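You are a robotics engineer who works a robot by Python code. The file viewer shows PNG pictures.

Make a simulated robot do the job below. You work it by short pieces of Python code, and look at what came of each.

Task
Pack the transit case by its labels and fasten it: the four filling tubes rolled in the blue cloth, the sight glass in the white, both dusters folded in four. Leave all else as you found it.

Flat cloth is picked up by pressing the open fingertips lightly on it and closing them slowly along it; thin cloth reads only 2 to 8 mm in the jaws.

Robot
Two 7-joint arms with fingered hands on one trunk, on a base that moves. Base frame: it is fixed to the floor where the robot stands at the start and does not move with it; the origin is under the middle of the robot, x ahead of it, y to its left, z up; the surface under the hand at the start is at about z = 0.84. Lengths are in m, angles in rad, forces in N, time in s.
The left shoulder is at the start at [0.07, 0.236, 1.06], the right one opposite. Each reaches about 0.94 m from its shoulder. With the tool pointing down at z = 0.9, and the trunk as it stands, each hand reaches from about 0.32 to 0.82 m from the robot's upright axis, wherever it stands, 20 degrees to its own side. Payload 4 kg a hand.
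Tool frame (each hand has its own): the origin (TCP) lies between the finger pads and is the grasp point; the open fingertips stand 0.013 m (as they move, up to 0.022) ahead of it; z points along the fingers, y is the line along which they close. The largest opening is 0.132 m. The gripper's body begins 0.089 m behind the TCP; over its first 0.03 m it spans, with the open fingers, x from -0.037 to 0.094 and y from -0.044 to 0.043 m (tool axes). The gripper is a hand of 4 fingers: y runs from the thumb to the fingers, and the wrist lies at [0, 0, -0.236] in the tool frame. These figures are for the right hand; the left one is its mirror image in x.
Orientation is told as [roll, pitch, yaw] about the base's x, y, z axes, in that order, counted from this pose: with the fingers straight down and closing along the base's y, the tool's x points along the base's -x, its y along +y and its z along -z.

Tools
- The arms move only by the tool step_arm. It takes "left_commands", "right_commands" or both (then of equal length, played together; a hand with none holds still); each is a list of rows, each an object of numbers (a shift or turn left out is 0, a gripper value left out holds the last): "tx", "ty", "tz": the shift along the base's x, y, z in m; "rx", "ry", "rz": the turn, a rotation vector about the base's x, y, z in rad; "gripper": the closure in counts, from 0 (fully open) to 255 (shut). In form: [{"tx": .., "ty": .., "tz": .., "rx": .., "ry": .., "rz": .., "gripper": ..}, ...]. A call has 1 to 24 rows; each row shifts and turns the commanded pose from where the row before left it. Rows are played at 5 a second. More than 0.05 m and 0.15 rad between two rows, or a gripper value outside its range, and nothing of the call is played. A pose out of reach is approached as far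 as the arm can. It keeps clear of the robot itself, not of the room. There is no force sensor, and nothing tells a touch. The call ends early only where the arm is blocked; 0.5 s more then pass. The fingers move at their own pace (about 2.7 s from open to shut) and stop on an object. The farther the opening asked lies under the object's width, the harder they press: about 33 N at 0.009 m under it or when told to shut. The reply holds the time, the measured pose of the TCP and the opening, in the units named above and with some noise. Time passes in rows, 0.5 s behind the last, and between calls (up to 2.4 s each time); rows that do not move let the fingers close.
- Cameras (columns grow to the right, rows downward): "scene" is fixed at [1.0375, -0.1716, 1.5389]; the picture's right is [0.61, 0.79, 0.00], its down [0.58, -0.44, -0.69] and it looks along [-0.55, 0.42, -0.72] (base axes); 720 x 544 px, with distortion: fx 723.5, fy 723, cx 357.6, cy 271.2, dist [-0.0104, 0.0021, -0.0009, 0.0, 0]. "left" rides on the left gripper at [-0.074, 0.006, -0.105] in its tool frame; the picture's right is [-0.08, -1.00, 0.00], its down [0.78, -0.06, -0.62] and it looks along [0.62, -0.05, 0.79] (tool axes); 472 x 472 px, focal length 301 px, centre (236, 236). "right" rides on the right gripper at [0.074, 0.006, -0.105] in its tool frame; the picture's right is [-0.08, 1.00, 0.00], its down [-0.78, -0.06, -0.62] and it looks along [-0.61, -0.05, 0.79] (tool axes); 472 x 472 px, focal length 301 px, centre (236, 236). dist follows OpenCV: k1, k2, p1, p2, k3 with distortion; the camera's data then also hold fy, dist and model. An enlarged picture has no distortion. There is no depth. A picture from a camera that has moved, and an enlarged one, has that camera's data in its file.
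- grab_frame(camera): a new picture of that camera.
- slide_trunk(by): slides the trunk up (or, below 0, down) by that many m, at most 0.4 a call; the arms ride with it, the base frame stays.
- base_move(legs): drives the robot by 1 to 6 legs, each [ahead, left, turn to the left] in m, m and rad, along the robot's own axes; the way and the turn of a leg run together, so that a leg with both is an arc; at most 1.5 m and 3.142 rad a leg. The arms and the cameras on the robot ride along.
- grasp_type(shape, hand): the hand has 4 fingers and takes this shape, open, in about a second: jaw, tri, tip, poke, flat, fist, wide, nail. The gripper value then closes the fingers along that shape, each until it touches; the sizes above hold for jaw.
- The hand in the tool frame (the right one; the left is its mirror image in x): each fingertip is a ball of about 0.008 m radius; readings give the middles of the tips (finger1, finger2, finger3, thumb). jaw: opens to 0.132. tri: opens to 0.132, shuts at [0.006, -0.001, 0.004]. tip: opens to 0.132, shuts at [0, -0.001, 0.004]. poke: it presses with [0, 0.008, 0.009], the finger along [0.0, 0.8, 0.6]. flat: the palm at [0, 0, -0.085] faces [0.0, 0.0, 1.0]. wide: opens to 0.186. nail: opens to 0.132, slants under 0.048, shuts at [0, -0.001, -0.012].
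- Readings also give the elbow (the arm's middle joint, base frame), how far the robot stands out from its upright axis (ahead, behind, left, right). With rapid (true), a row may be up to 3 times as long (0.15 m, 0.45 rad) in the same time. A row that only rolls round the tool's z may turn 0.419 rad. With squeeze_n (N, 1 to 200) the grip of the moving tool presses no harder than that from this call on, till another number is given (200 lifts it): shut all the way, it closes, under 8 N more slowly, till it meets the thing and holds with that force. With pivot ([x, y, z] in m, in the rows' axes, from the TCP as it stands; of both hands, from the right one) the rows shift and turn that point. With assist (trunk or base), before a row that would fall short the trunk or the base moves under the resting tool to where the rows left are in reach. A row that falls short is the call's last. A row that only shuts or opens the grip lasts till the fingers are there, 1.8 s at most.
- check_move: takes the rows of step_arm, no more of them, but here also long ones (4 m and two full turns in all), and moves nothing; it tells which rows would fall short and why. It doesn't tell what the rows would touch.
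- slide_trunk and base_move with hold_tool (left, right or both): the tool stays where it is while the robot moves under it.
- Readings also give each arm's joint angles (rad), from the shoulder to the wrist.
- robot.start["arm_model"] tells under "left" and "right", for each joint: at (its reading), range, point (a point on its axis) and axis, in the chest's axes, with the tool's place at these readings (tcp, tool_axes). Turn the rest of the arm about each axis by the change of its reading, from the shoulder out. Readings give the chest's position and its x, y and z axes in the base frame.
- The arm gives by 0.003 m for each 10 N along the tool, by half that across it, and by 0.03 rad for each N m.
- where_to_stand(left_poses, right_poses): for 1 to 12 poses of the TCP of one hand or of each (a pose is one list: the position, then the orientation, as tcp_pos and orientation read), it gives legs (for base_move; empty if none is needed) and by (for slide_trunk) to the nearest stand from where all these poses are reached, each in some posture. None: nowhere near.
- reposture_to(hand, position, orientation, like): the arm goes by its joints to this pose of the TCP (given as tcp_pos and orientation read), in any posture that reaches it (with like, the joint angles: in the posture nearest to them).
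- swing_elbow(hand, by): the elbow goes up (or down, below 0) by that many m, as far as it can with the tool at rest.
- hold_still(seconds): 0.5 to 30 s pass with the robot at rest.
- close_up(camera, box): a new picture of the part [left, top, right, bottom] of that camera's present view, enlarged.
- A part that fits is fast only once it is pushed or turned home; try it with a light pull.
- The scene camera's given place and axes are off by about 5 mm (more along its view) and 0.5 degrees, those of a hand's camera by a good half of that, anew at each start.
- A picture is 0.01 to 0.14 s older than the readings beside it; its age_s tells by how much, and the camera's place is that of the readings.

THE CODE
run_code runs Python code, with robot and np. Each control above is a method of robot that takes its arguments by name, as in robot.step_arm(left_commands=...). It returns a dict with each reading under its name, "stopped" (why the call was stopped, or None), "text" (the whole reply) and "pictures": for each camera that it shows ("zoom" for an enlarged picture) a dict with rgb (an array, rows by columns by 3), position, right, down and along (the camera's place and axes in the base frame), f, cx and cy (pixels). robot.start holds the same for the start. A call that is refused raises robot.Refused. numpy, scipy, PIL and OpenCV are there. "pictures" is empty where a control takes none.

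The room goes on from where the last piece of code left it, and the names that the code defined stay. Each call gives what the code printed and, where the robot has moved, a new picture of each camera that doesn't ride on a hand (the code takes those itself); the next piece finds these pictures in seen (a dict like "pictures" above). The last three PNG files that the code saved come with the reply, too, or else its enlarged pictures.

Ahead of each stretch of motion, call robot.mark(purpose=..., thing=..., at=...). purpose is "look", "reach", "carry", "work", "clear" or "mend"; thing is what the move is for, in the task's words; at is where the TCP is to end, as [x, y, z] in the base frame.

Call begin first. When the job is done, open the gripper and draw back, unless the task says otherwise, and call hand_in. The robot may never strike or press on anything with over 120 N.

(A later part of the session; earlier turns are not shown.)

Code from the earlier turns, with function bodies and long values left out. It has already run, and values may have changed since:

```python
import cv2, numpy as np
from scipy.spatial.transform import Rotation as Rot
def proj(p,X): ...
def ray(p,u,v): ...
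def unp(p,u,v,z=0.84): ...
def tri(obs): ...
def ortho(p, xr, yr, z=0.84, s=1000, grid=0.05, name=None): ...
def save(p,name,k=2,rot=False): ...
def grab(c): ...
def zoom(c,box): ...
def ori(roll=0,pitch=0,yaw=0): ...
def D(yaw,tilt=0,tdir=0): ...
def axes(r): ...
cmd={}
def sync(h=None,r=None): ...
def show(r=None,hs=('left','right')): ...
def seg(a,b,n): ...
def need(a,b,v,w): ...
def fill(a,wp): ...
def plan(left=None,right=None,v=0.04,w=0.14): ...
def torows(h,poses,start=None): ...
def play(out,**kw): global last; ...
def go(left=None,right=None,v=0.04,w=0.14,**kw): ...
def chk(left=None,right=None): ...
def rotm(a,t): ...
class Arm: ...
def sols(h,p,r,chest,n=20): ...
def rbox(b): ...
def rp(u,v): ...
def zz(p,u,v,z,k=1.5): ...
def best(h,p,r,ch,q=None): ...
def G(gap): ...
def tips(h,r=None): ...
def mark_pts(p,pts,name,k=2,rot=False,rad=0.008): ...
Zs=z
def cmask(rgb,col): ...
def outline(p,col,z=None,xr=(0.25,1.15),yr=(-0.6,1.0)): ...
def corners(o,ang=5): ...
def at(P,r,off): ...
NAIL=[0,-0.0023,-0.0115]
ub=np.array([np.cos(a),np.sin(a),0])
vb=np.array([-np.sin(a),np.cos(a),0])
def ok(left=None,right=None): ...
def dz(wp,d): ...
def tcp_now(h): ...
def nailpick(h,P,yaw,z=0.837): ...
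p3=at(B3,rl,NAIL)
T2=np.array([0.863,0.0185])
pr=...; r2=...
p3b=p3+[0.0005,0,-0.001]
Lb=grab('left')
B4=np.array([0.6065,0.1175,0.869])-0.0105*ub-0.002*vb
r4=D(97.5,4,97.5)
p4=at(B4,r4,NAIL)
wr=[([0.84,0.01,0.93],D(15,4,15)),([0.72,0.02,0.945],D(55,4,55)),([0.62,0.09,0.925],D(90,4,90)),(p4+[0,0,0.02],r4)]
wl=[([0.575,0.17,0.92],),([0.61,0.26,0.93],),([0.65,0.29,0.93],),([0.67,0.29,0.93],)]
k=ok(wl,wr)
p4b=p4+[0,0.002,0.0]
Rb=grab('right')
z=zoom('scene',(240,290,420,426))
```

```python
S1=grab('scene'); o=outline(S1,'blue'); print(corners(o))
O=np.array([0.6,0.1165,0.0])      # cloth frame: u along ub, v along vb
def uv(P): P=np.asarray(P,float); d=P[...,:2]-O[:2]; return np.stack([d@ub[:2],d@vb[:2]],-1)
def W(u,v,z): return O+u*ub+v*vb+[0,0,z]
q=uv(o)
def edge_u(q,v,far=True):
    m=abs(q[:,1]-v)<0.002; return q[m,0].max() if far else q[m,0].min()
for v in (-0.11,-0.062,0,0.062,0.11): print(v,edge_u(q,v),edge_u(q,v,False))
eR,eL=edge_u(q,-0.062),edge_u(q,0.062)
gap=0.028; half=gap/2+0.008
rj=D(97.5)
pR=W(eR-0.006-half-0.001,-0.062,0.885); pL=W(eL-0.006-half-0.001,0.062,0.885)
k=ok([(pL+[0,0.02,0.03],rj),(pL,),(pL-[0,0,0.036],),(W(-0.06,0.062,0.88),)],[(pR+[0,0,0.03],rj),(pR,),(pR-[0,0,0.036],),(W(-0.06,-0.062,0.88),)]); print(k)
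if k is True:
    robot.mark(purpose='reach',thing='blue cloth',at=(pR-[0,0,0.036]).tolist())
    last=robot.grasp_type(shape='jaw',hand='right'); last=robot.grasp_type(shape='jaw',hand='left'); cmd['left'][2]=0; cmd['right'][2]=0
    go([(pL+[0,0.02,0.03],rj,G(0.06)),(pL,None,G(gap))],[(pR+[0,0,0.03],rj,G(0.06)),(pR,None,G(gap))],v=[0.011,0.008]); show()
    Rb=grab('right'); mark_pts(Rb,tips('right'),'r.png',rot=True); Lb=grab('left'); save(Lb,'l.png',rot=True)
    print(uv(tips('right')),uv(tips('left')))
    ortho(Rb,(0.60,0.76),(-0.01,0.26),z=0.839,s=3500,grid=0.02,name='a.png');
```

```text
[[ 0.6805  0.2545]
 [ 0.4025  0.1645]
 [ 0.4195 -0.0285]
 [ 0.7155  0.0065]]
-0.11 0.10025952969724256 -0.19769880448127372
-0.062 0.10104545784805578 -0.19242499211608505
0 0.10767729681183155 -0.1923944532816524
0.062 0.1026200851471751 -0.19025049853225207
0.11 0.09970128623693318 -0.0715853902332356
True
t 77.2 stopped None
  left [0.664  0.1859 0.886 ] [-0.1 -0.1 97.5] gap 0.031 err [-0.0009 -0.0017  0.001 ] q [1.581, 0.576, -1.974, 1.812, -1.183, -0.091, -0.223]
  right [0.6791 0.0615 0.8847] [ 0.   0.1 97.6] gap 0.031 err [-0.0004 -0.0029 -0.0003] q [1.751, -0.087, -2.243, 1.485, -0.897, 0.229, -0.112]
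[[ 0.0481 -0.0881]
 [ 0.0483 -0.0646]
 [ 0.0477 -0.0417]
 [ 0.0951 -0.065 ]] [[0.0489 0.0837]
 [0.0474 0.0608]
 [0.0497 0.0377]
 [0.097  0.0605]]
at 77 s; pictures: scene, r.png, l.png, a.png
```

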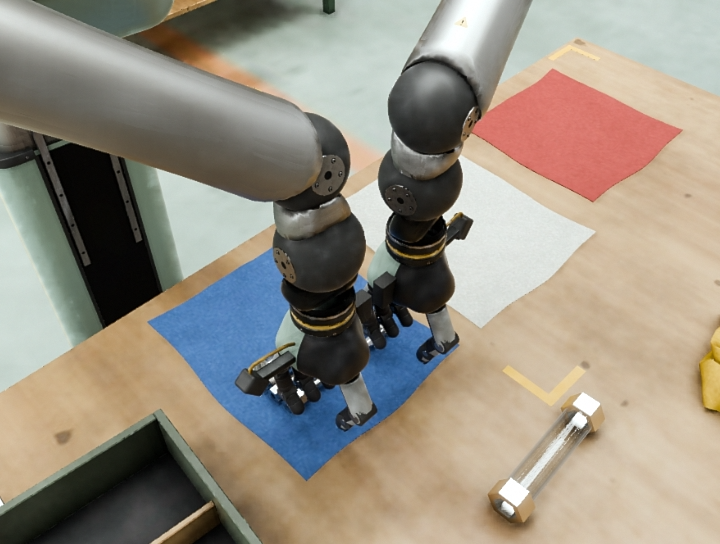

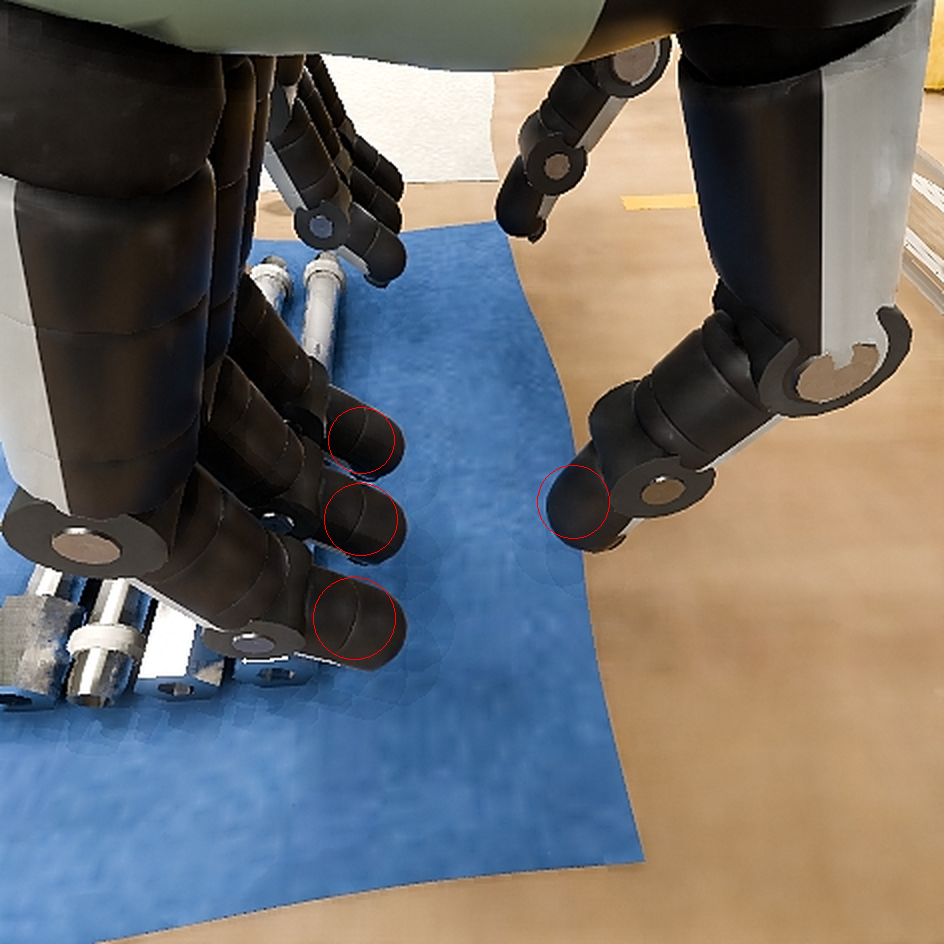

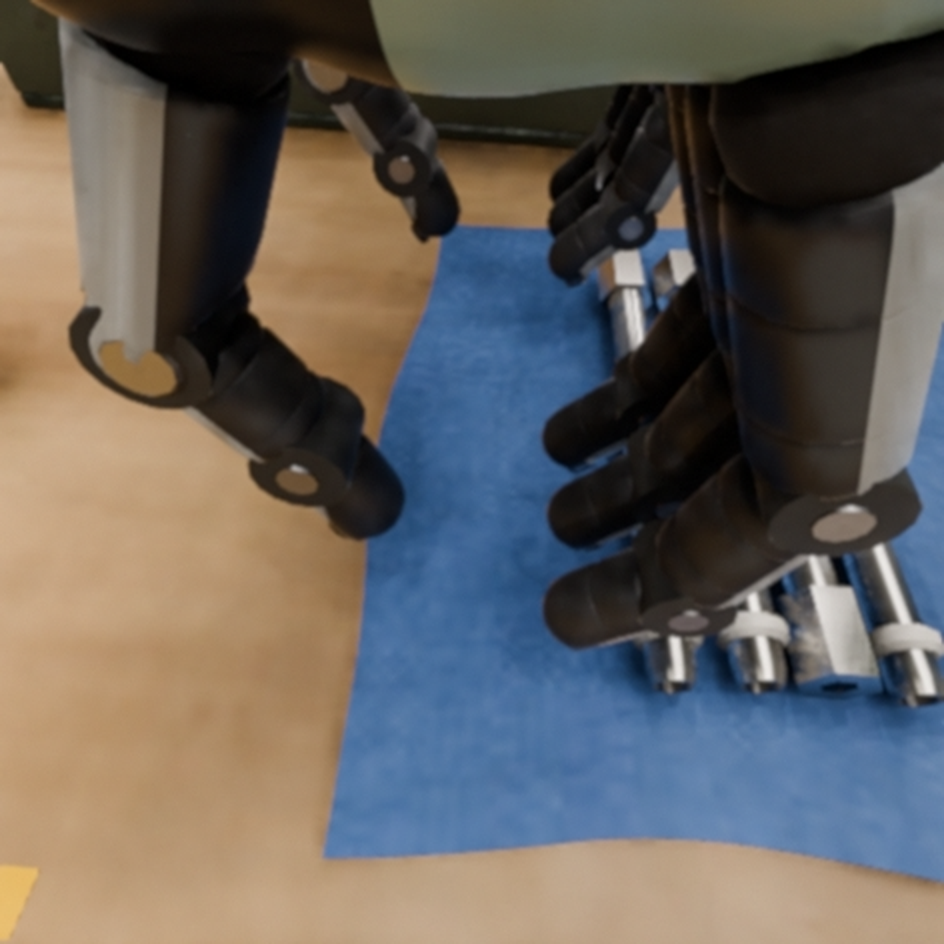

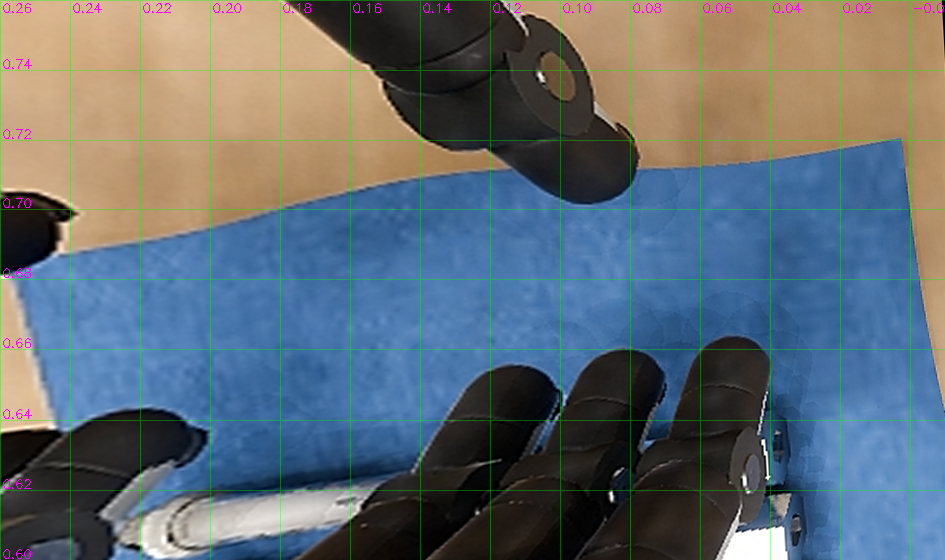

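```python
pR2=pR+0.003*ub; pL2=pL+0.002*ub; pR2[2]=pL2[2]=0.8495
go([(pL2+[0,0,0.010],),(pL2,)],[(pR2+[0,0,0.010],),(pR2,)],v=[0.013,0.005]); show()
for h in ('left','right'): print(h,np.c_[uv(tips(h)),tips(h)[:,2]],last[h+'_fingertips'])
Rb=grab('right'); mark_pts(Rb,tips('right'),'r.png',rot=True); Lb=grab('left'); save(Lb,'l.png',rot=True)
```

```text
t 78.5 stopped None
  left [0.6686 0.1882 0.8547] [-0.1 -0.1 97.5] gap 0.0302 err [0.0017 0.0004 0.0052] q [1.522, 0.553, -1.998, 1.737, -1.133, -0.119, -0.274]
  right [0.6817 0.0623 0.8555] [-0.2  0.1 97.6] gap 0.0294 err [-0.0008 -0.0025  0.006 ] q [1.651, -0.093, -2.231, 1.398, -0.922, 0.182, -0.176]
left [[0.0545 0.0852 0.8498]
 [0.0558 0.0618 0.8495]
 [0.0561 0.0389 0.8491]
 [0.1011 0.0625 0.8521]] [[-0.023, 0.0229, 0.0049], [0.0004, 0.0216, 0.0052], [0.0233, 0.0213, 0.0055], [-0.0004, -0.0237, 0.0026]]
right [[ 0.0531 -0.0875  0.8506]
 [ 0.053  -0.0647  0.85  ]
 [ 0.0515 -0.0425  0.8507]
 [ 0.0971 -0.0642  0.8524]] [[0.023, 0.0209, 0.0049], [0.0002, 0.0209, 0.0054], [-0.022, 0.0224, 0.0047], [-0.0001, -0.0232, 0.0032]]
at 79 s; pictures: scene, r.png, l.png
```

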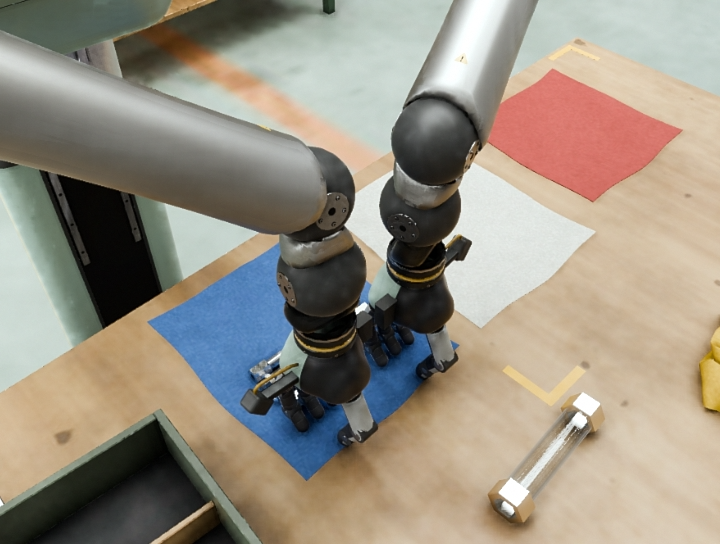

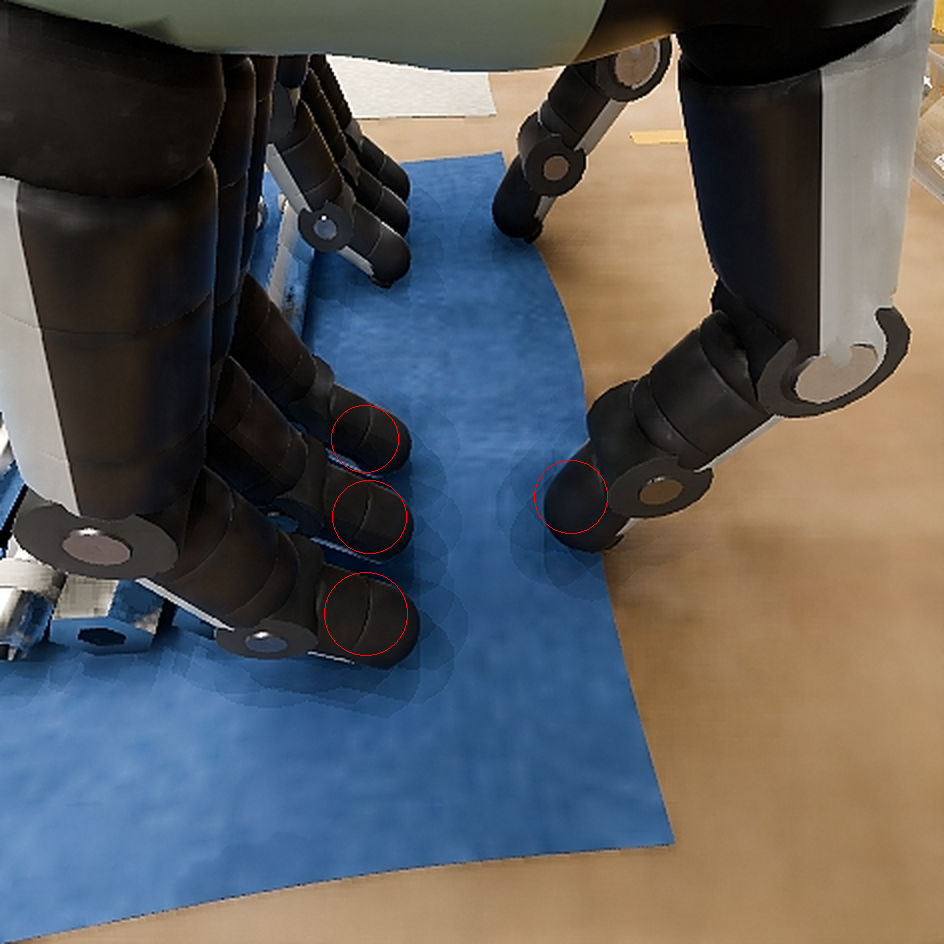

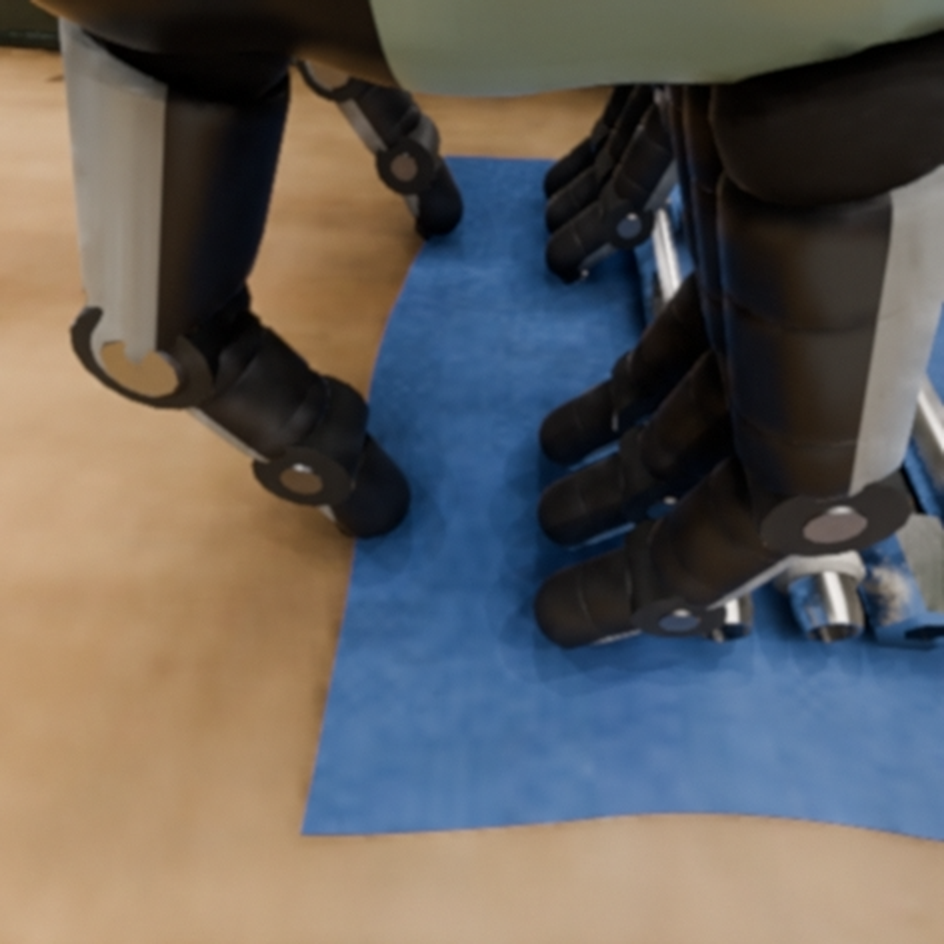

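```python
robot.mark(purpose='work',thing='blue cloth',at=(pR2-0.014*ub).tolist())
pR3=pR2+[0,0,0.003]; pL3=pL2+[0,0,0.003]
go([(pL3,),(pL3-0.014*ub,None,255)],[(pR3,),(pR3-0.014*ub,None,255)],v=[0.01,0.002],squeeze_n=15); show()
for h in ('left','right'): print(h,np.c_[uv(tips(h)),tips(h)[:,2]])
Rb=grab('right'); save(Rb,'r.png',rot=True); Lb=grab('left'); save(Lb,'l.png',rot=True)
z=zoom('scene',(260,290,480,480)); save(z,'z.png',k=1.5)
```

```text
t 80.6 stopped None
  left [0.6529 0.1842 0.8529] [-0.2  0.1 97.6] gap 0.0043 err [-0.0001 -0.0018  0.0004] q [1.517, 0.565, -1.995, 1.796, -1.136, -0.15, -0.232]
  right [0.6678 0.0616 0.8547] [-0.1  0.1 97.6] gap 0.0063 err [-0.0008 -0.0014  0.0022] q [1.656, -0.077, -2.217, 1.463, -0.929, 0.147, -0.141]
left [[0.0563 0.0836 0.8505]
 [0.0526 0.0595 0.8485]
 [0.0572 0.0368 0.8508]
 [0.0628 0.0605 0.8538]]
right [[ 0.0565 -0.0865  0.8529]
 [ 0.0489 -0.0635  0.8507]
 [ 0.0561 -0.0401  0.8519]
 [ 0.0653 -0.0636  0.855 ]]
at 81 s; pictures: scene, r.png, l.png, z.png
```

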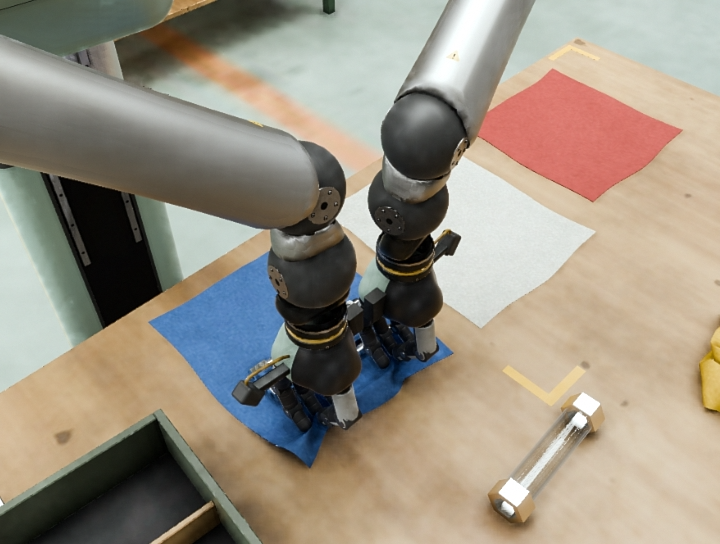

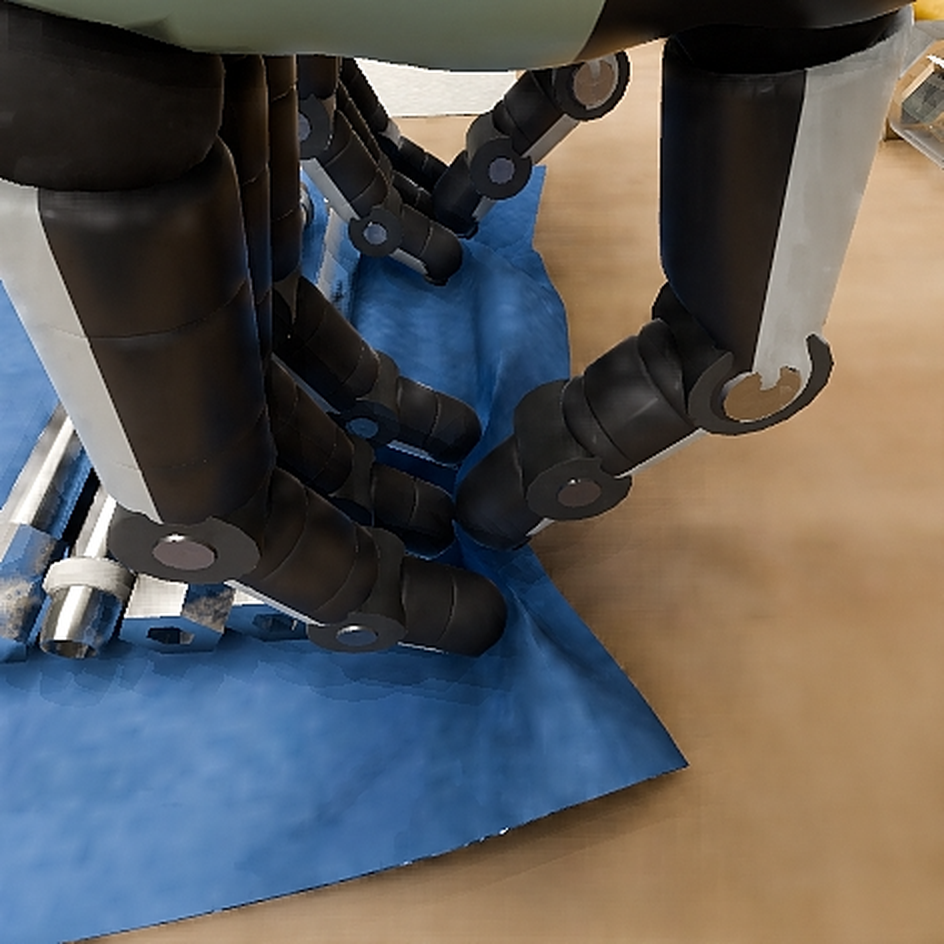

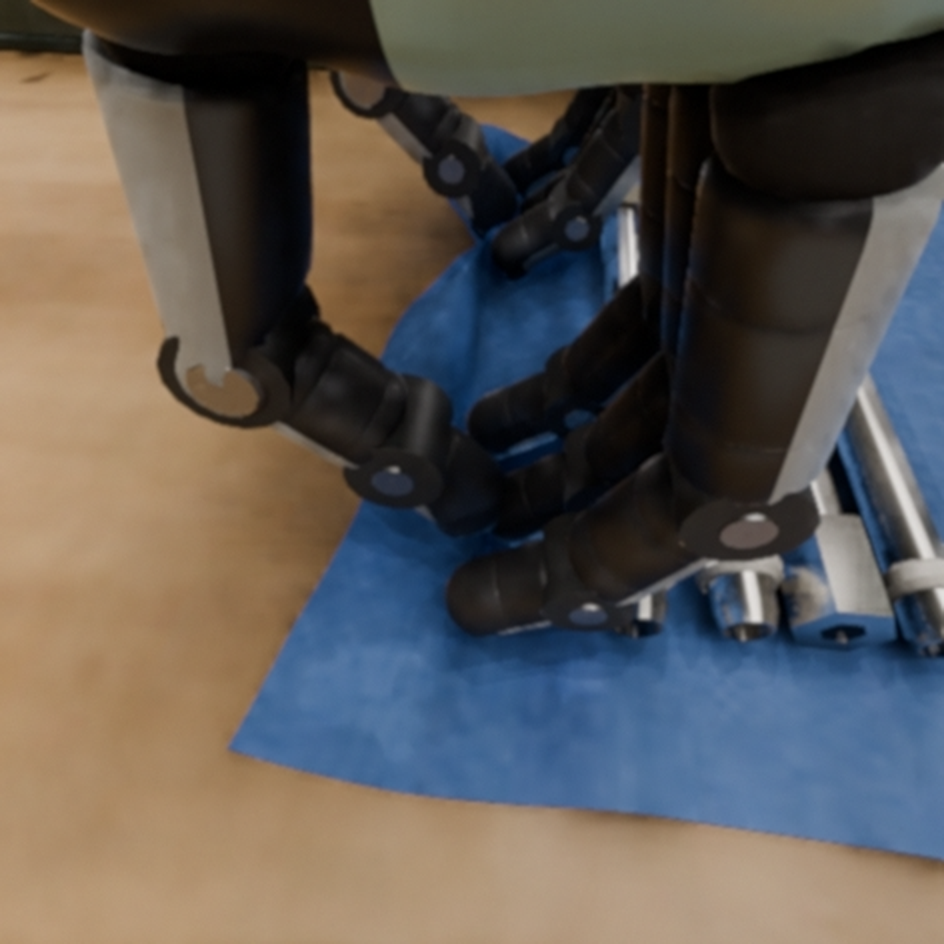

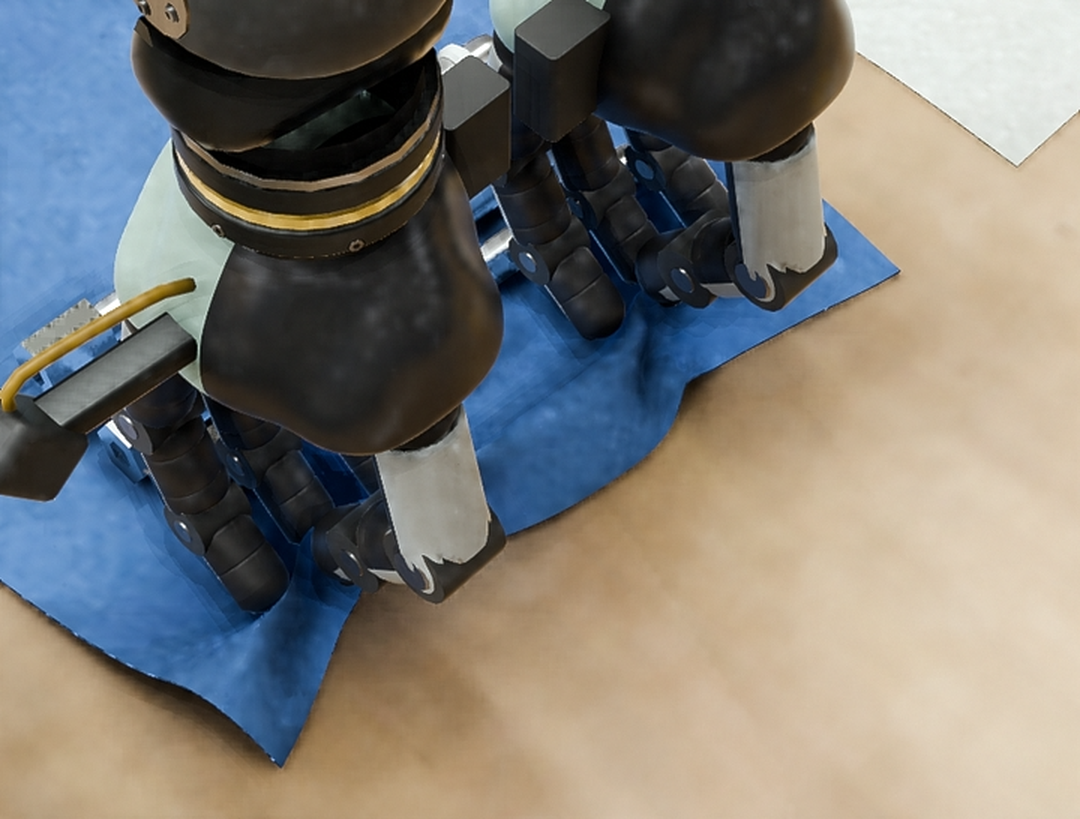

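```python
pR4=cmd['right'][0]+[0,0,0.022]-0.006*ub; pL4=cmd['left'][0]+[0,0,0.022]-0.006*ub
go([(pL4,)],[(pR4,)],v=0.008); show()
Rb=grab('right'); save(Rb,'r.png',rot=True); Lb=grab('left'); save(Lb,'l.png',rot=True)
z=zoom('scene',(260,290,480,480)); save(z,'z.png',k=1.5)
```

```text
t 81.9 stopped None
  left [0.6474 0.1842 0.8768] [-0.2 -0.1 97.6] gap 0.0 err [ 0.0003 -0.001   0.0023] q [1.553, 0.588, -1.972, 1.859, -1.18, -0.134, -0.192]
  right [0.6618 0.0609 0.8757] [-0.1  0.1 97.6] gap 0.0001 err [-0.0009 -0.0013  0.0012] q [1.7, -0.052, -2.183, 1.529, -0.955, 0.147, -0.112]
at 82 s; pictures: scene, r.png, l.png, z.png
```

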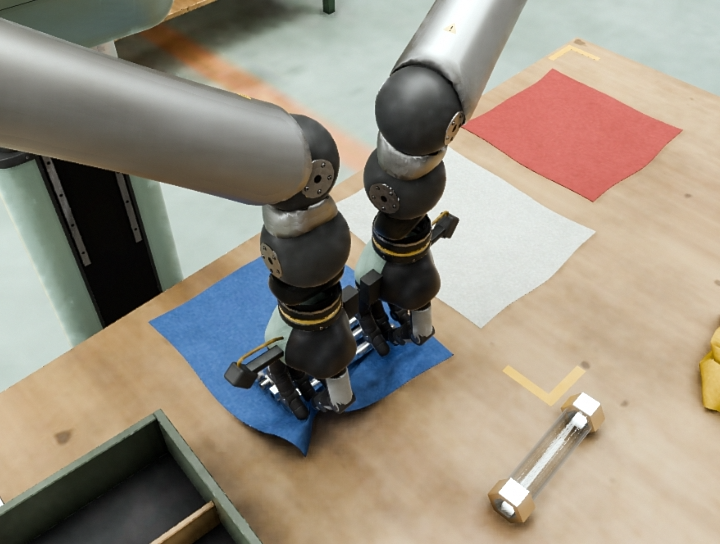

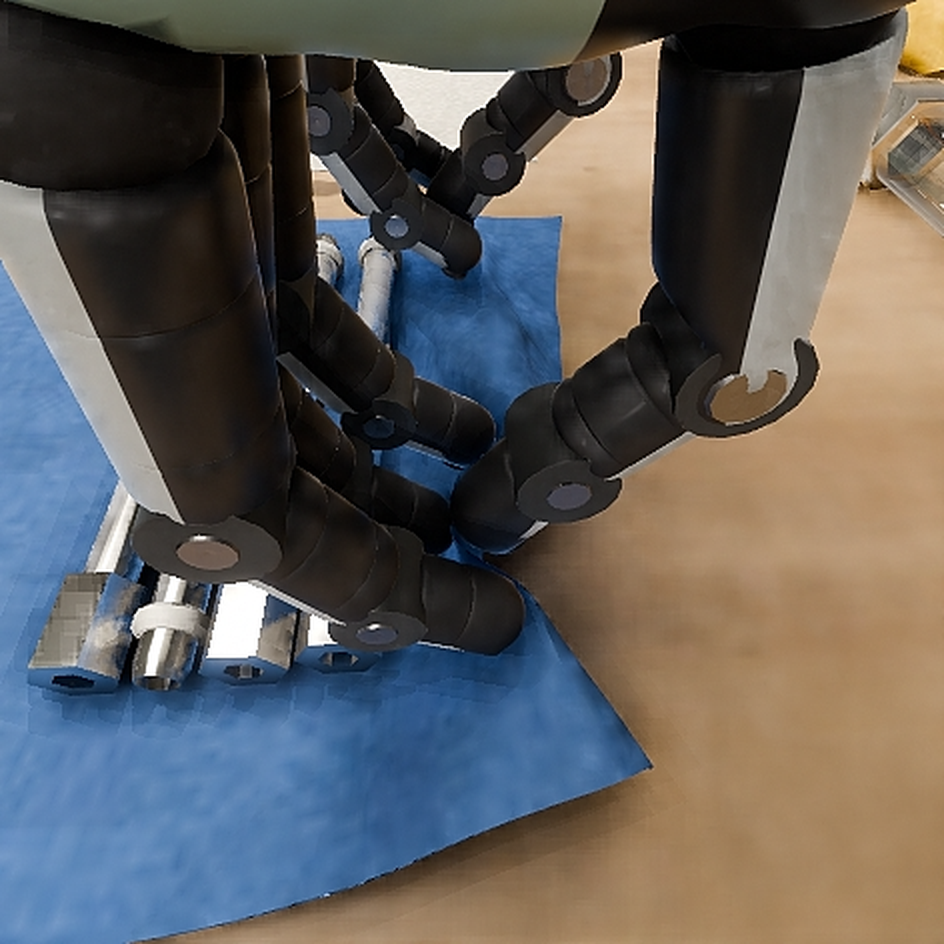

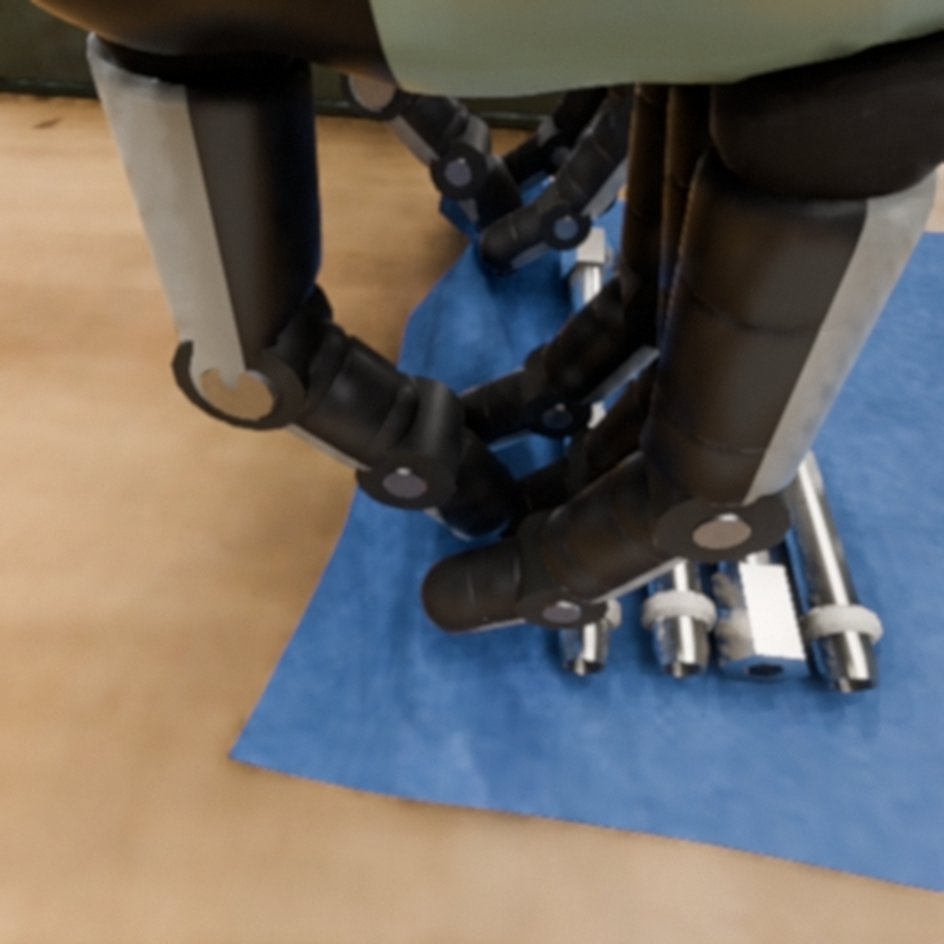

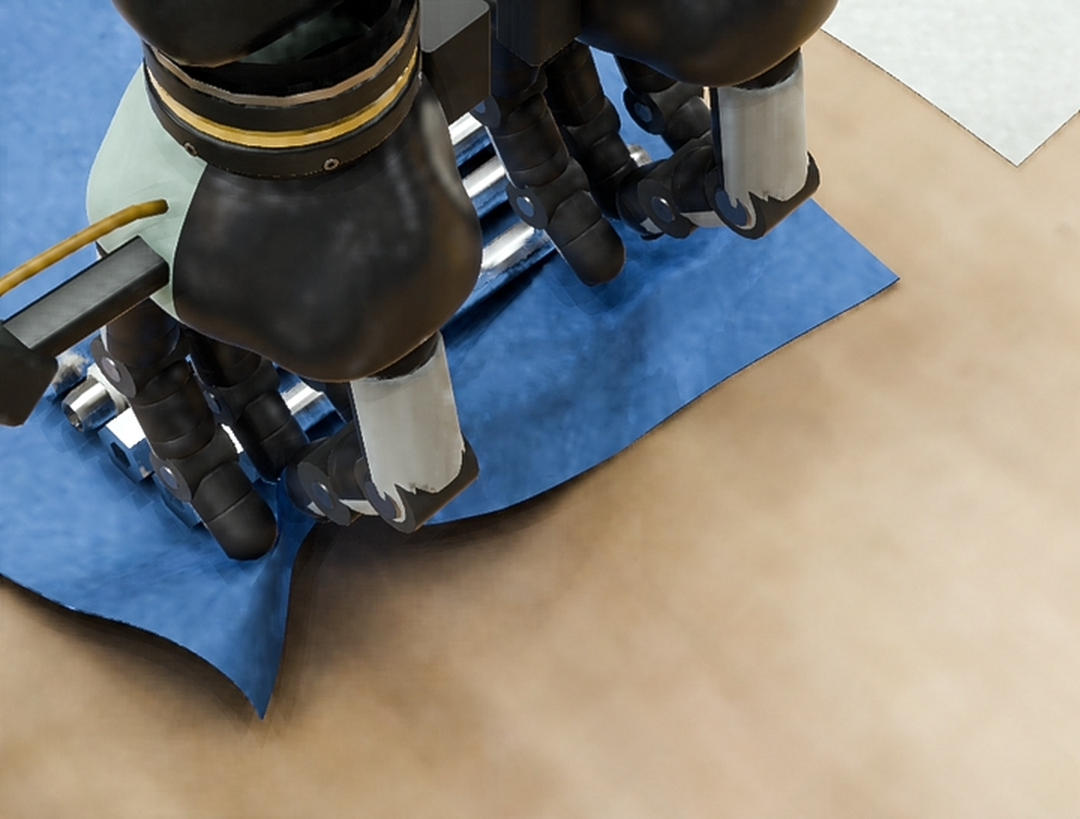

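```python
S1=grab('scene'); q=uv(outline(S1,'blue'))
print([(v,round(edge_u(q,v),4)) for v in (0.04,0.06,0.075,0.09,0.11)])
print('tube1 ring',uv(unp(Lb,*rp(590,615),0.848)),'edge by left cam',[uv(unp(Lb,*rp(u,v),0.839)) for u,v in((230,757),(300,620),(345,520))])
```

```text
Traceback (most recent call last):
  File "code36", line 3, in <module>
    print([(v,round(edge_u(q,v),4)) for v in (0.04,0.06,0.075,0.09,0.11)])
                    ~~~~~~^^^^^
  File "code32", line 8, in edge_u
    m=abs(q[:,1]-v)<0.002; return q[m,0].max() if far else q[m,0].min()
                                  ~~~~~~~~~~^^
ValueError: zero-size array to reduction operation maximum which has no identity
at 82 s; pictures: none, as the robot has not moved
```

```python
print('tube1 ring',uv(unp(Lb,*rp(590,615),0.848)),'edge by left cam',[uv(unp(Lb,*rp(u,v),0.839)) for u,v in((230,757),(300,620),(345,520))])
print('scene',[uv(zz(z,u,v,0.839)) for u,v in ((898,279),(750,360),(650,430))])
```

```text
tube1 ring [0.0258 0.073 ] edge by left cam [array([0.1038, 0.1082]), array([0.0966, 0.0758]), array([0.0917, 0.0454])]
scene [array([0.1039, 0.1107]), array([0.093 , 0.0608]), array([0.0894, 0.0247])]
at 82 s; pictures: none, as the robot has not moved
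```

```python
rl=D(97.5,3,187.5); pl=W(0.0665,0.068,0.851)
robot.mark(purpose='mend',thing='blue cloth',at=pl.tolist())
go(left=[(pl+[0,0,0.018],rl,G(0.027)),(pl+[0,0,0.008],),(pl,)],v=[0.004,0.005,0.004]); show(hs=['left']); print(np.c_[uv(tips('left')),tips('left')[:,2]])
Lb=grab('left'); save(Lb,'l0.png',rot=True)
go(left=[(pl-0.012*ub,None,255)],v=0.0016,squeeze_n=15); show(hs=['left']); print(np.c_[uv(tips('left')),tips('left')[:,2]])
Lb=grab('left'); save(Lb,'l.png',rot=True)
z=zoom('scene',(260,290,480,480)); save(z,'z.png',k=1.5)
```

```text
t 84.6 stopped None
  left [0.6589 0.1916 0.8553] [ 2.4 -0.2 97.7] gap 0.0265 err [ 0.0018 -0.001   0.0043] q [1.525, 0.564, -2.004, 1.744, -1.14, -0.077, -0.274]
[[0.0471 0.0906 0.8513]
 [0.0466 0.0664 0.8515]
 [0.0462 0.0435 0.8508]
 [0.0903 0.0669 0.8519]]
t 86.7 stopped None
  left [0.6467 0.1894 0.8535] [ 2.6 -0.2 97.7] gap 0.0052 err [ 0.0015 -0.0016  0.0025] q [1.518, 0.571, -2.002, 1.78, -1.143, -0.094, -0.248]
[[0.0512 0.0889 0.8515]
 [0.0442 0.0665 0.8482]
 [0.0516 0.0431 0.8509]
 [0.0611 0.0667 0.8531]]
at 87 s; pictures: scene, l0.png, l.png, z.png
```

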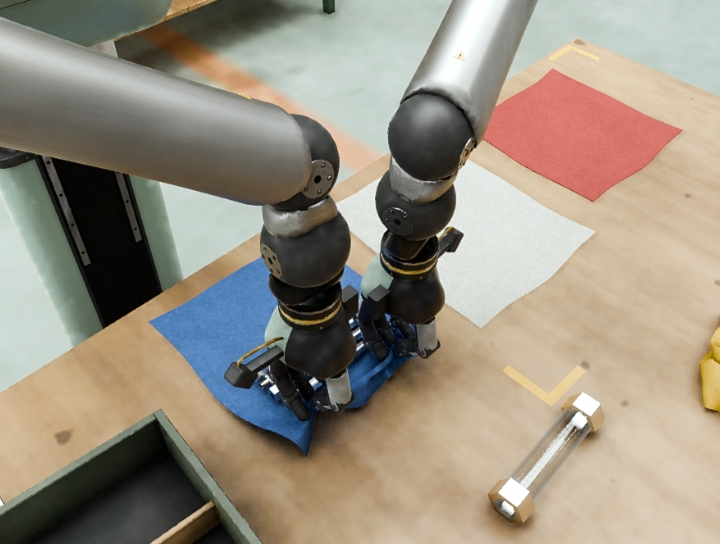

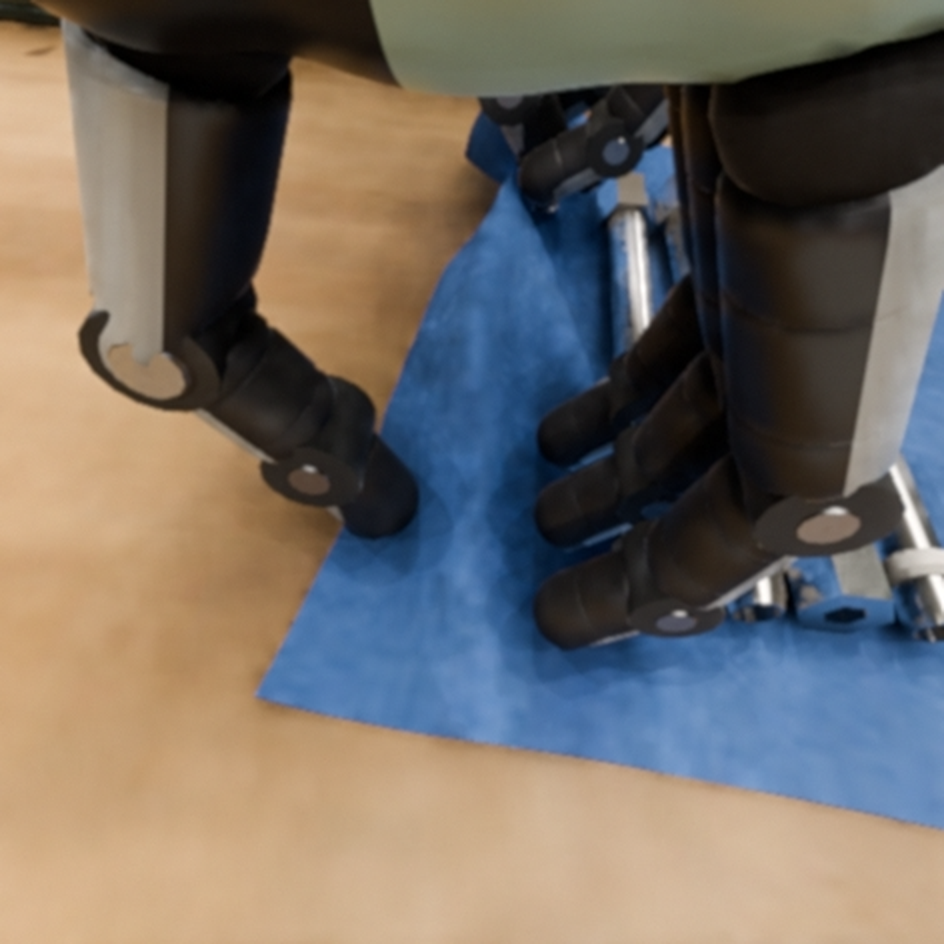

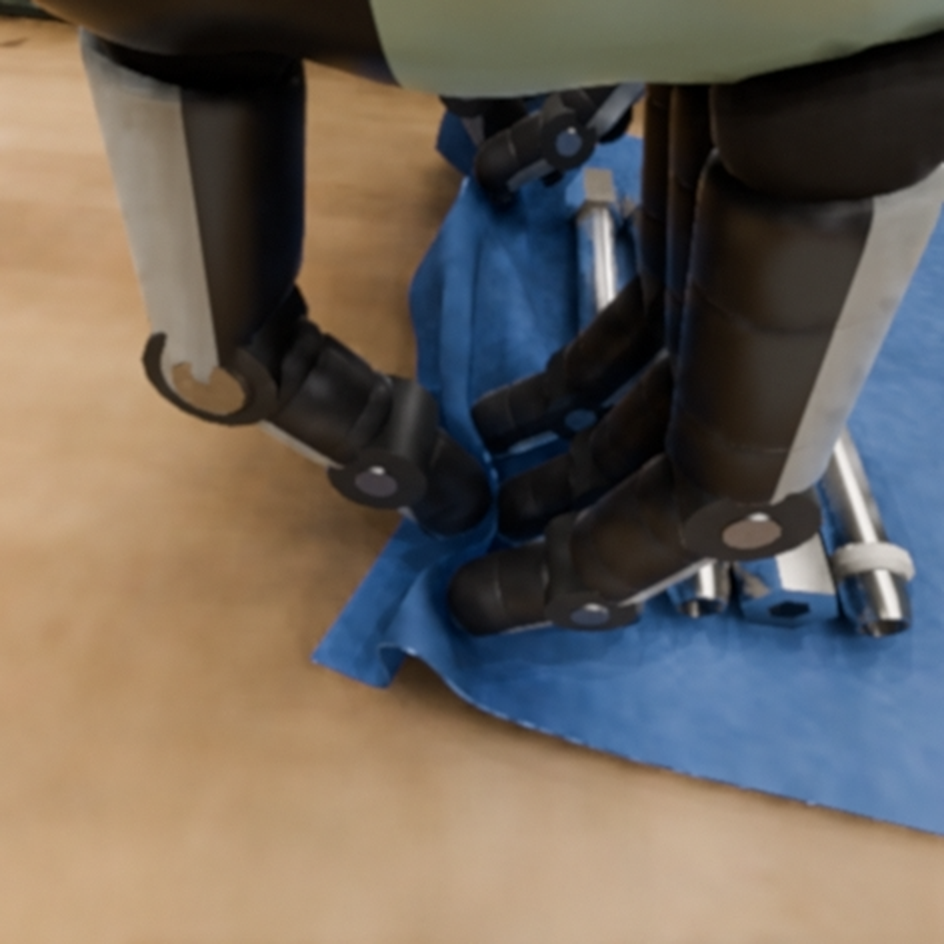

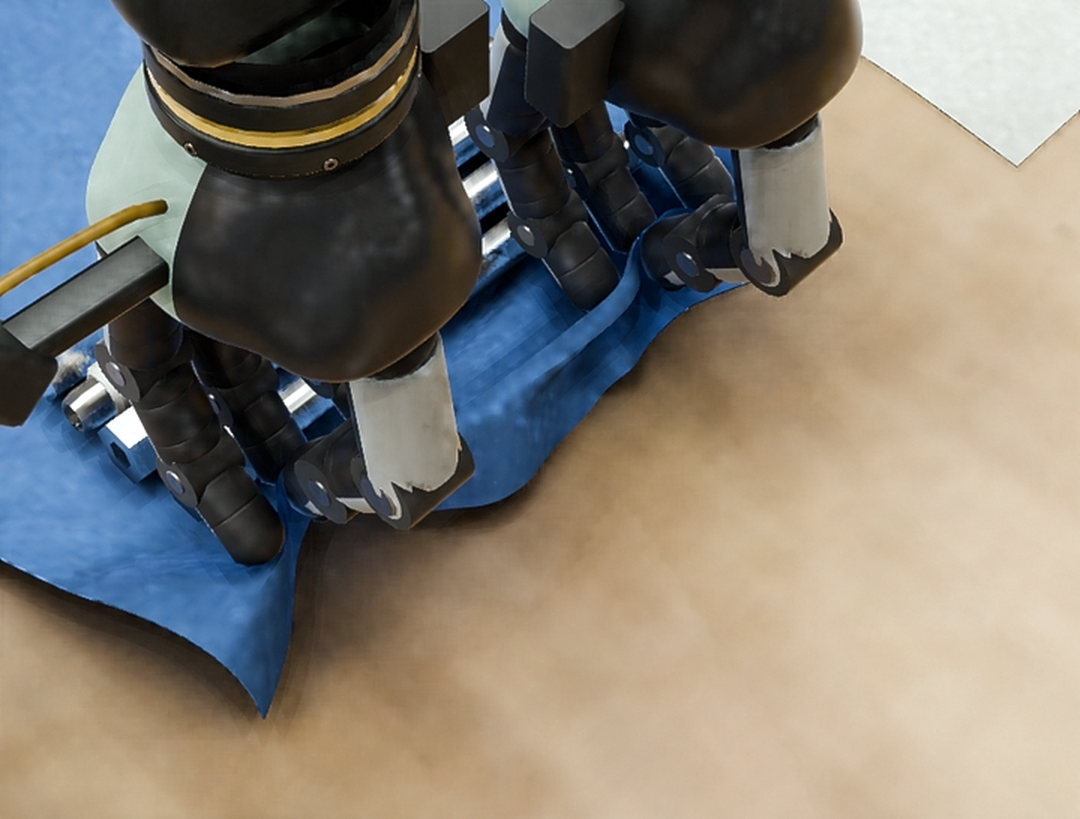

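```python
robot.mark(purpose='work',thing='blue cloth',at=W(-0.04,-0.062,0.885).tolist())
rj=D(97.5)
go([(W(0.048,0.068,0.872),rj),(W(0.03,0.068,0.886),),(W(-0.02,0.068,0.888),)],[(W(0.051,-0.062,0.876),rj),(W(0.033,-0.062,0.886),),(W(-0.017,-0.062,0.888),)],v=[0.007,0.008,0.01]); show()
def views(box=(200,270,460,490)):
    global Rb,Lb,Zs
    Rb=grab('right'); save(Rb,'r.png',rot=True); Lb=grab('left'); save(Lb,'l.png',rot=True)
    Zs=zoom('scene',box); save(Zs,'z.png',k=1.5)
views()
```

```text
t 90.1 stopped None
  left [0.5715 0.1792 0.8873] [-0.1 -0.1 97.7] gap 0.0001 err [ 0.0002 -0.0021 -0.0007] q [1.566, 0.634, -1.99, 2.126, -1.208, -0.227, 0.014]
  right [0.5909 0.0513 0.8887] [-0.1  0.1 97.6] gap 0.0 err [-0.0003 -0.0015  0.0007] q [1.737, -0.007, -2.142, 1.801, -0.979, 0.033, 0.07]
at 90 s; pictures: scene, r.png, l.png, z.png
```

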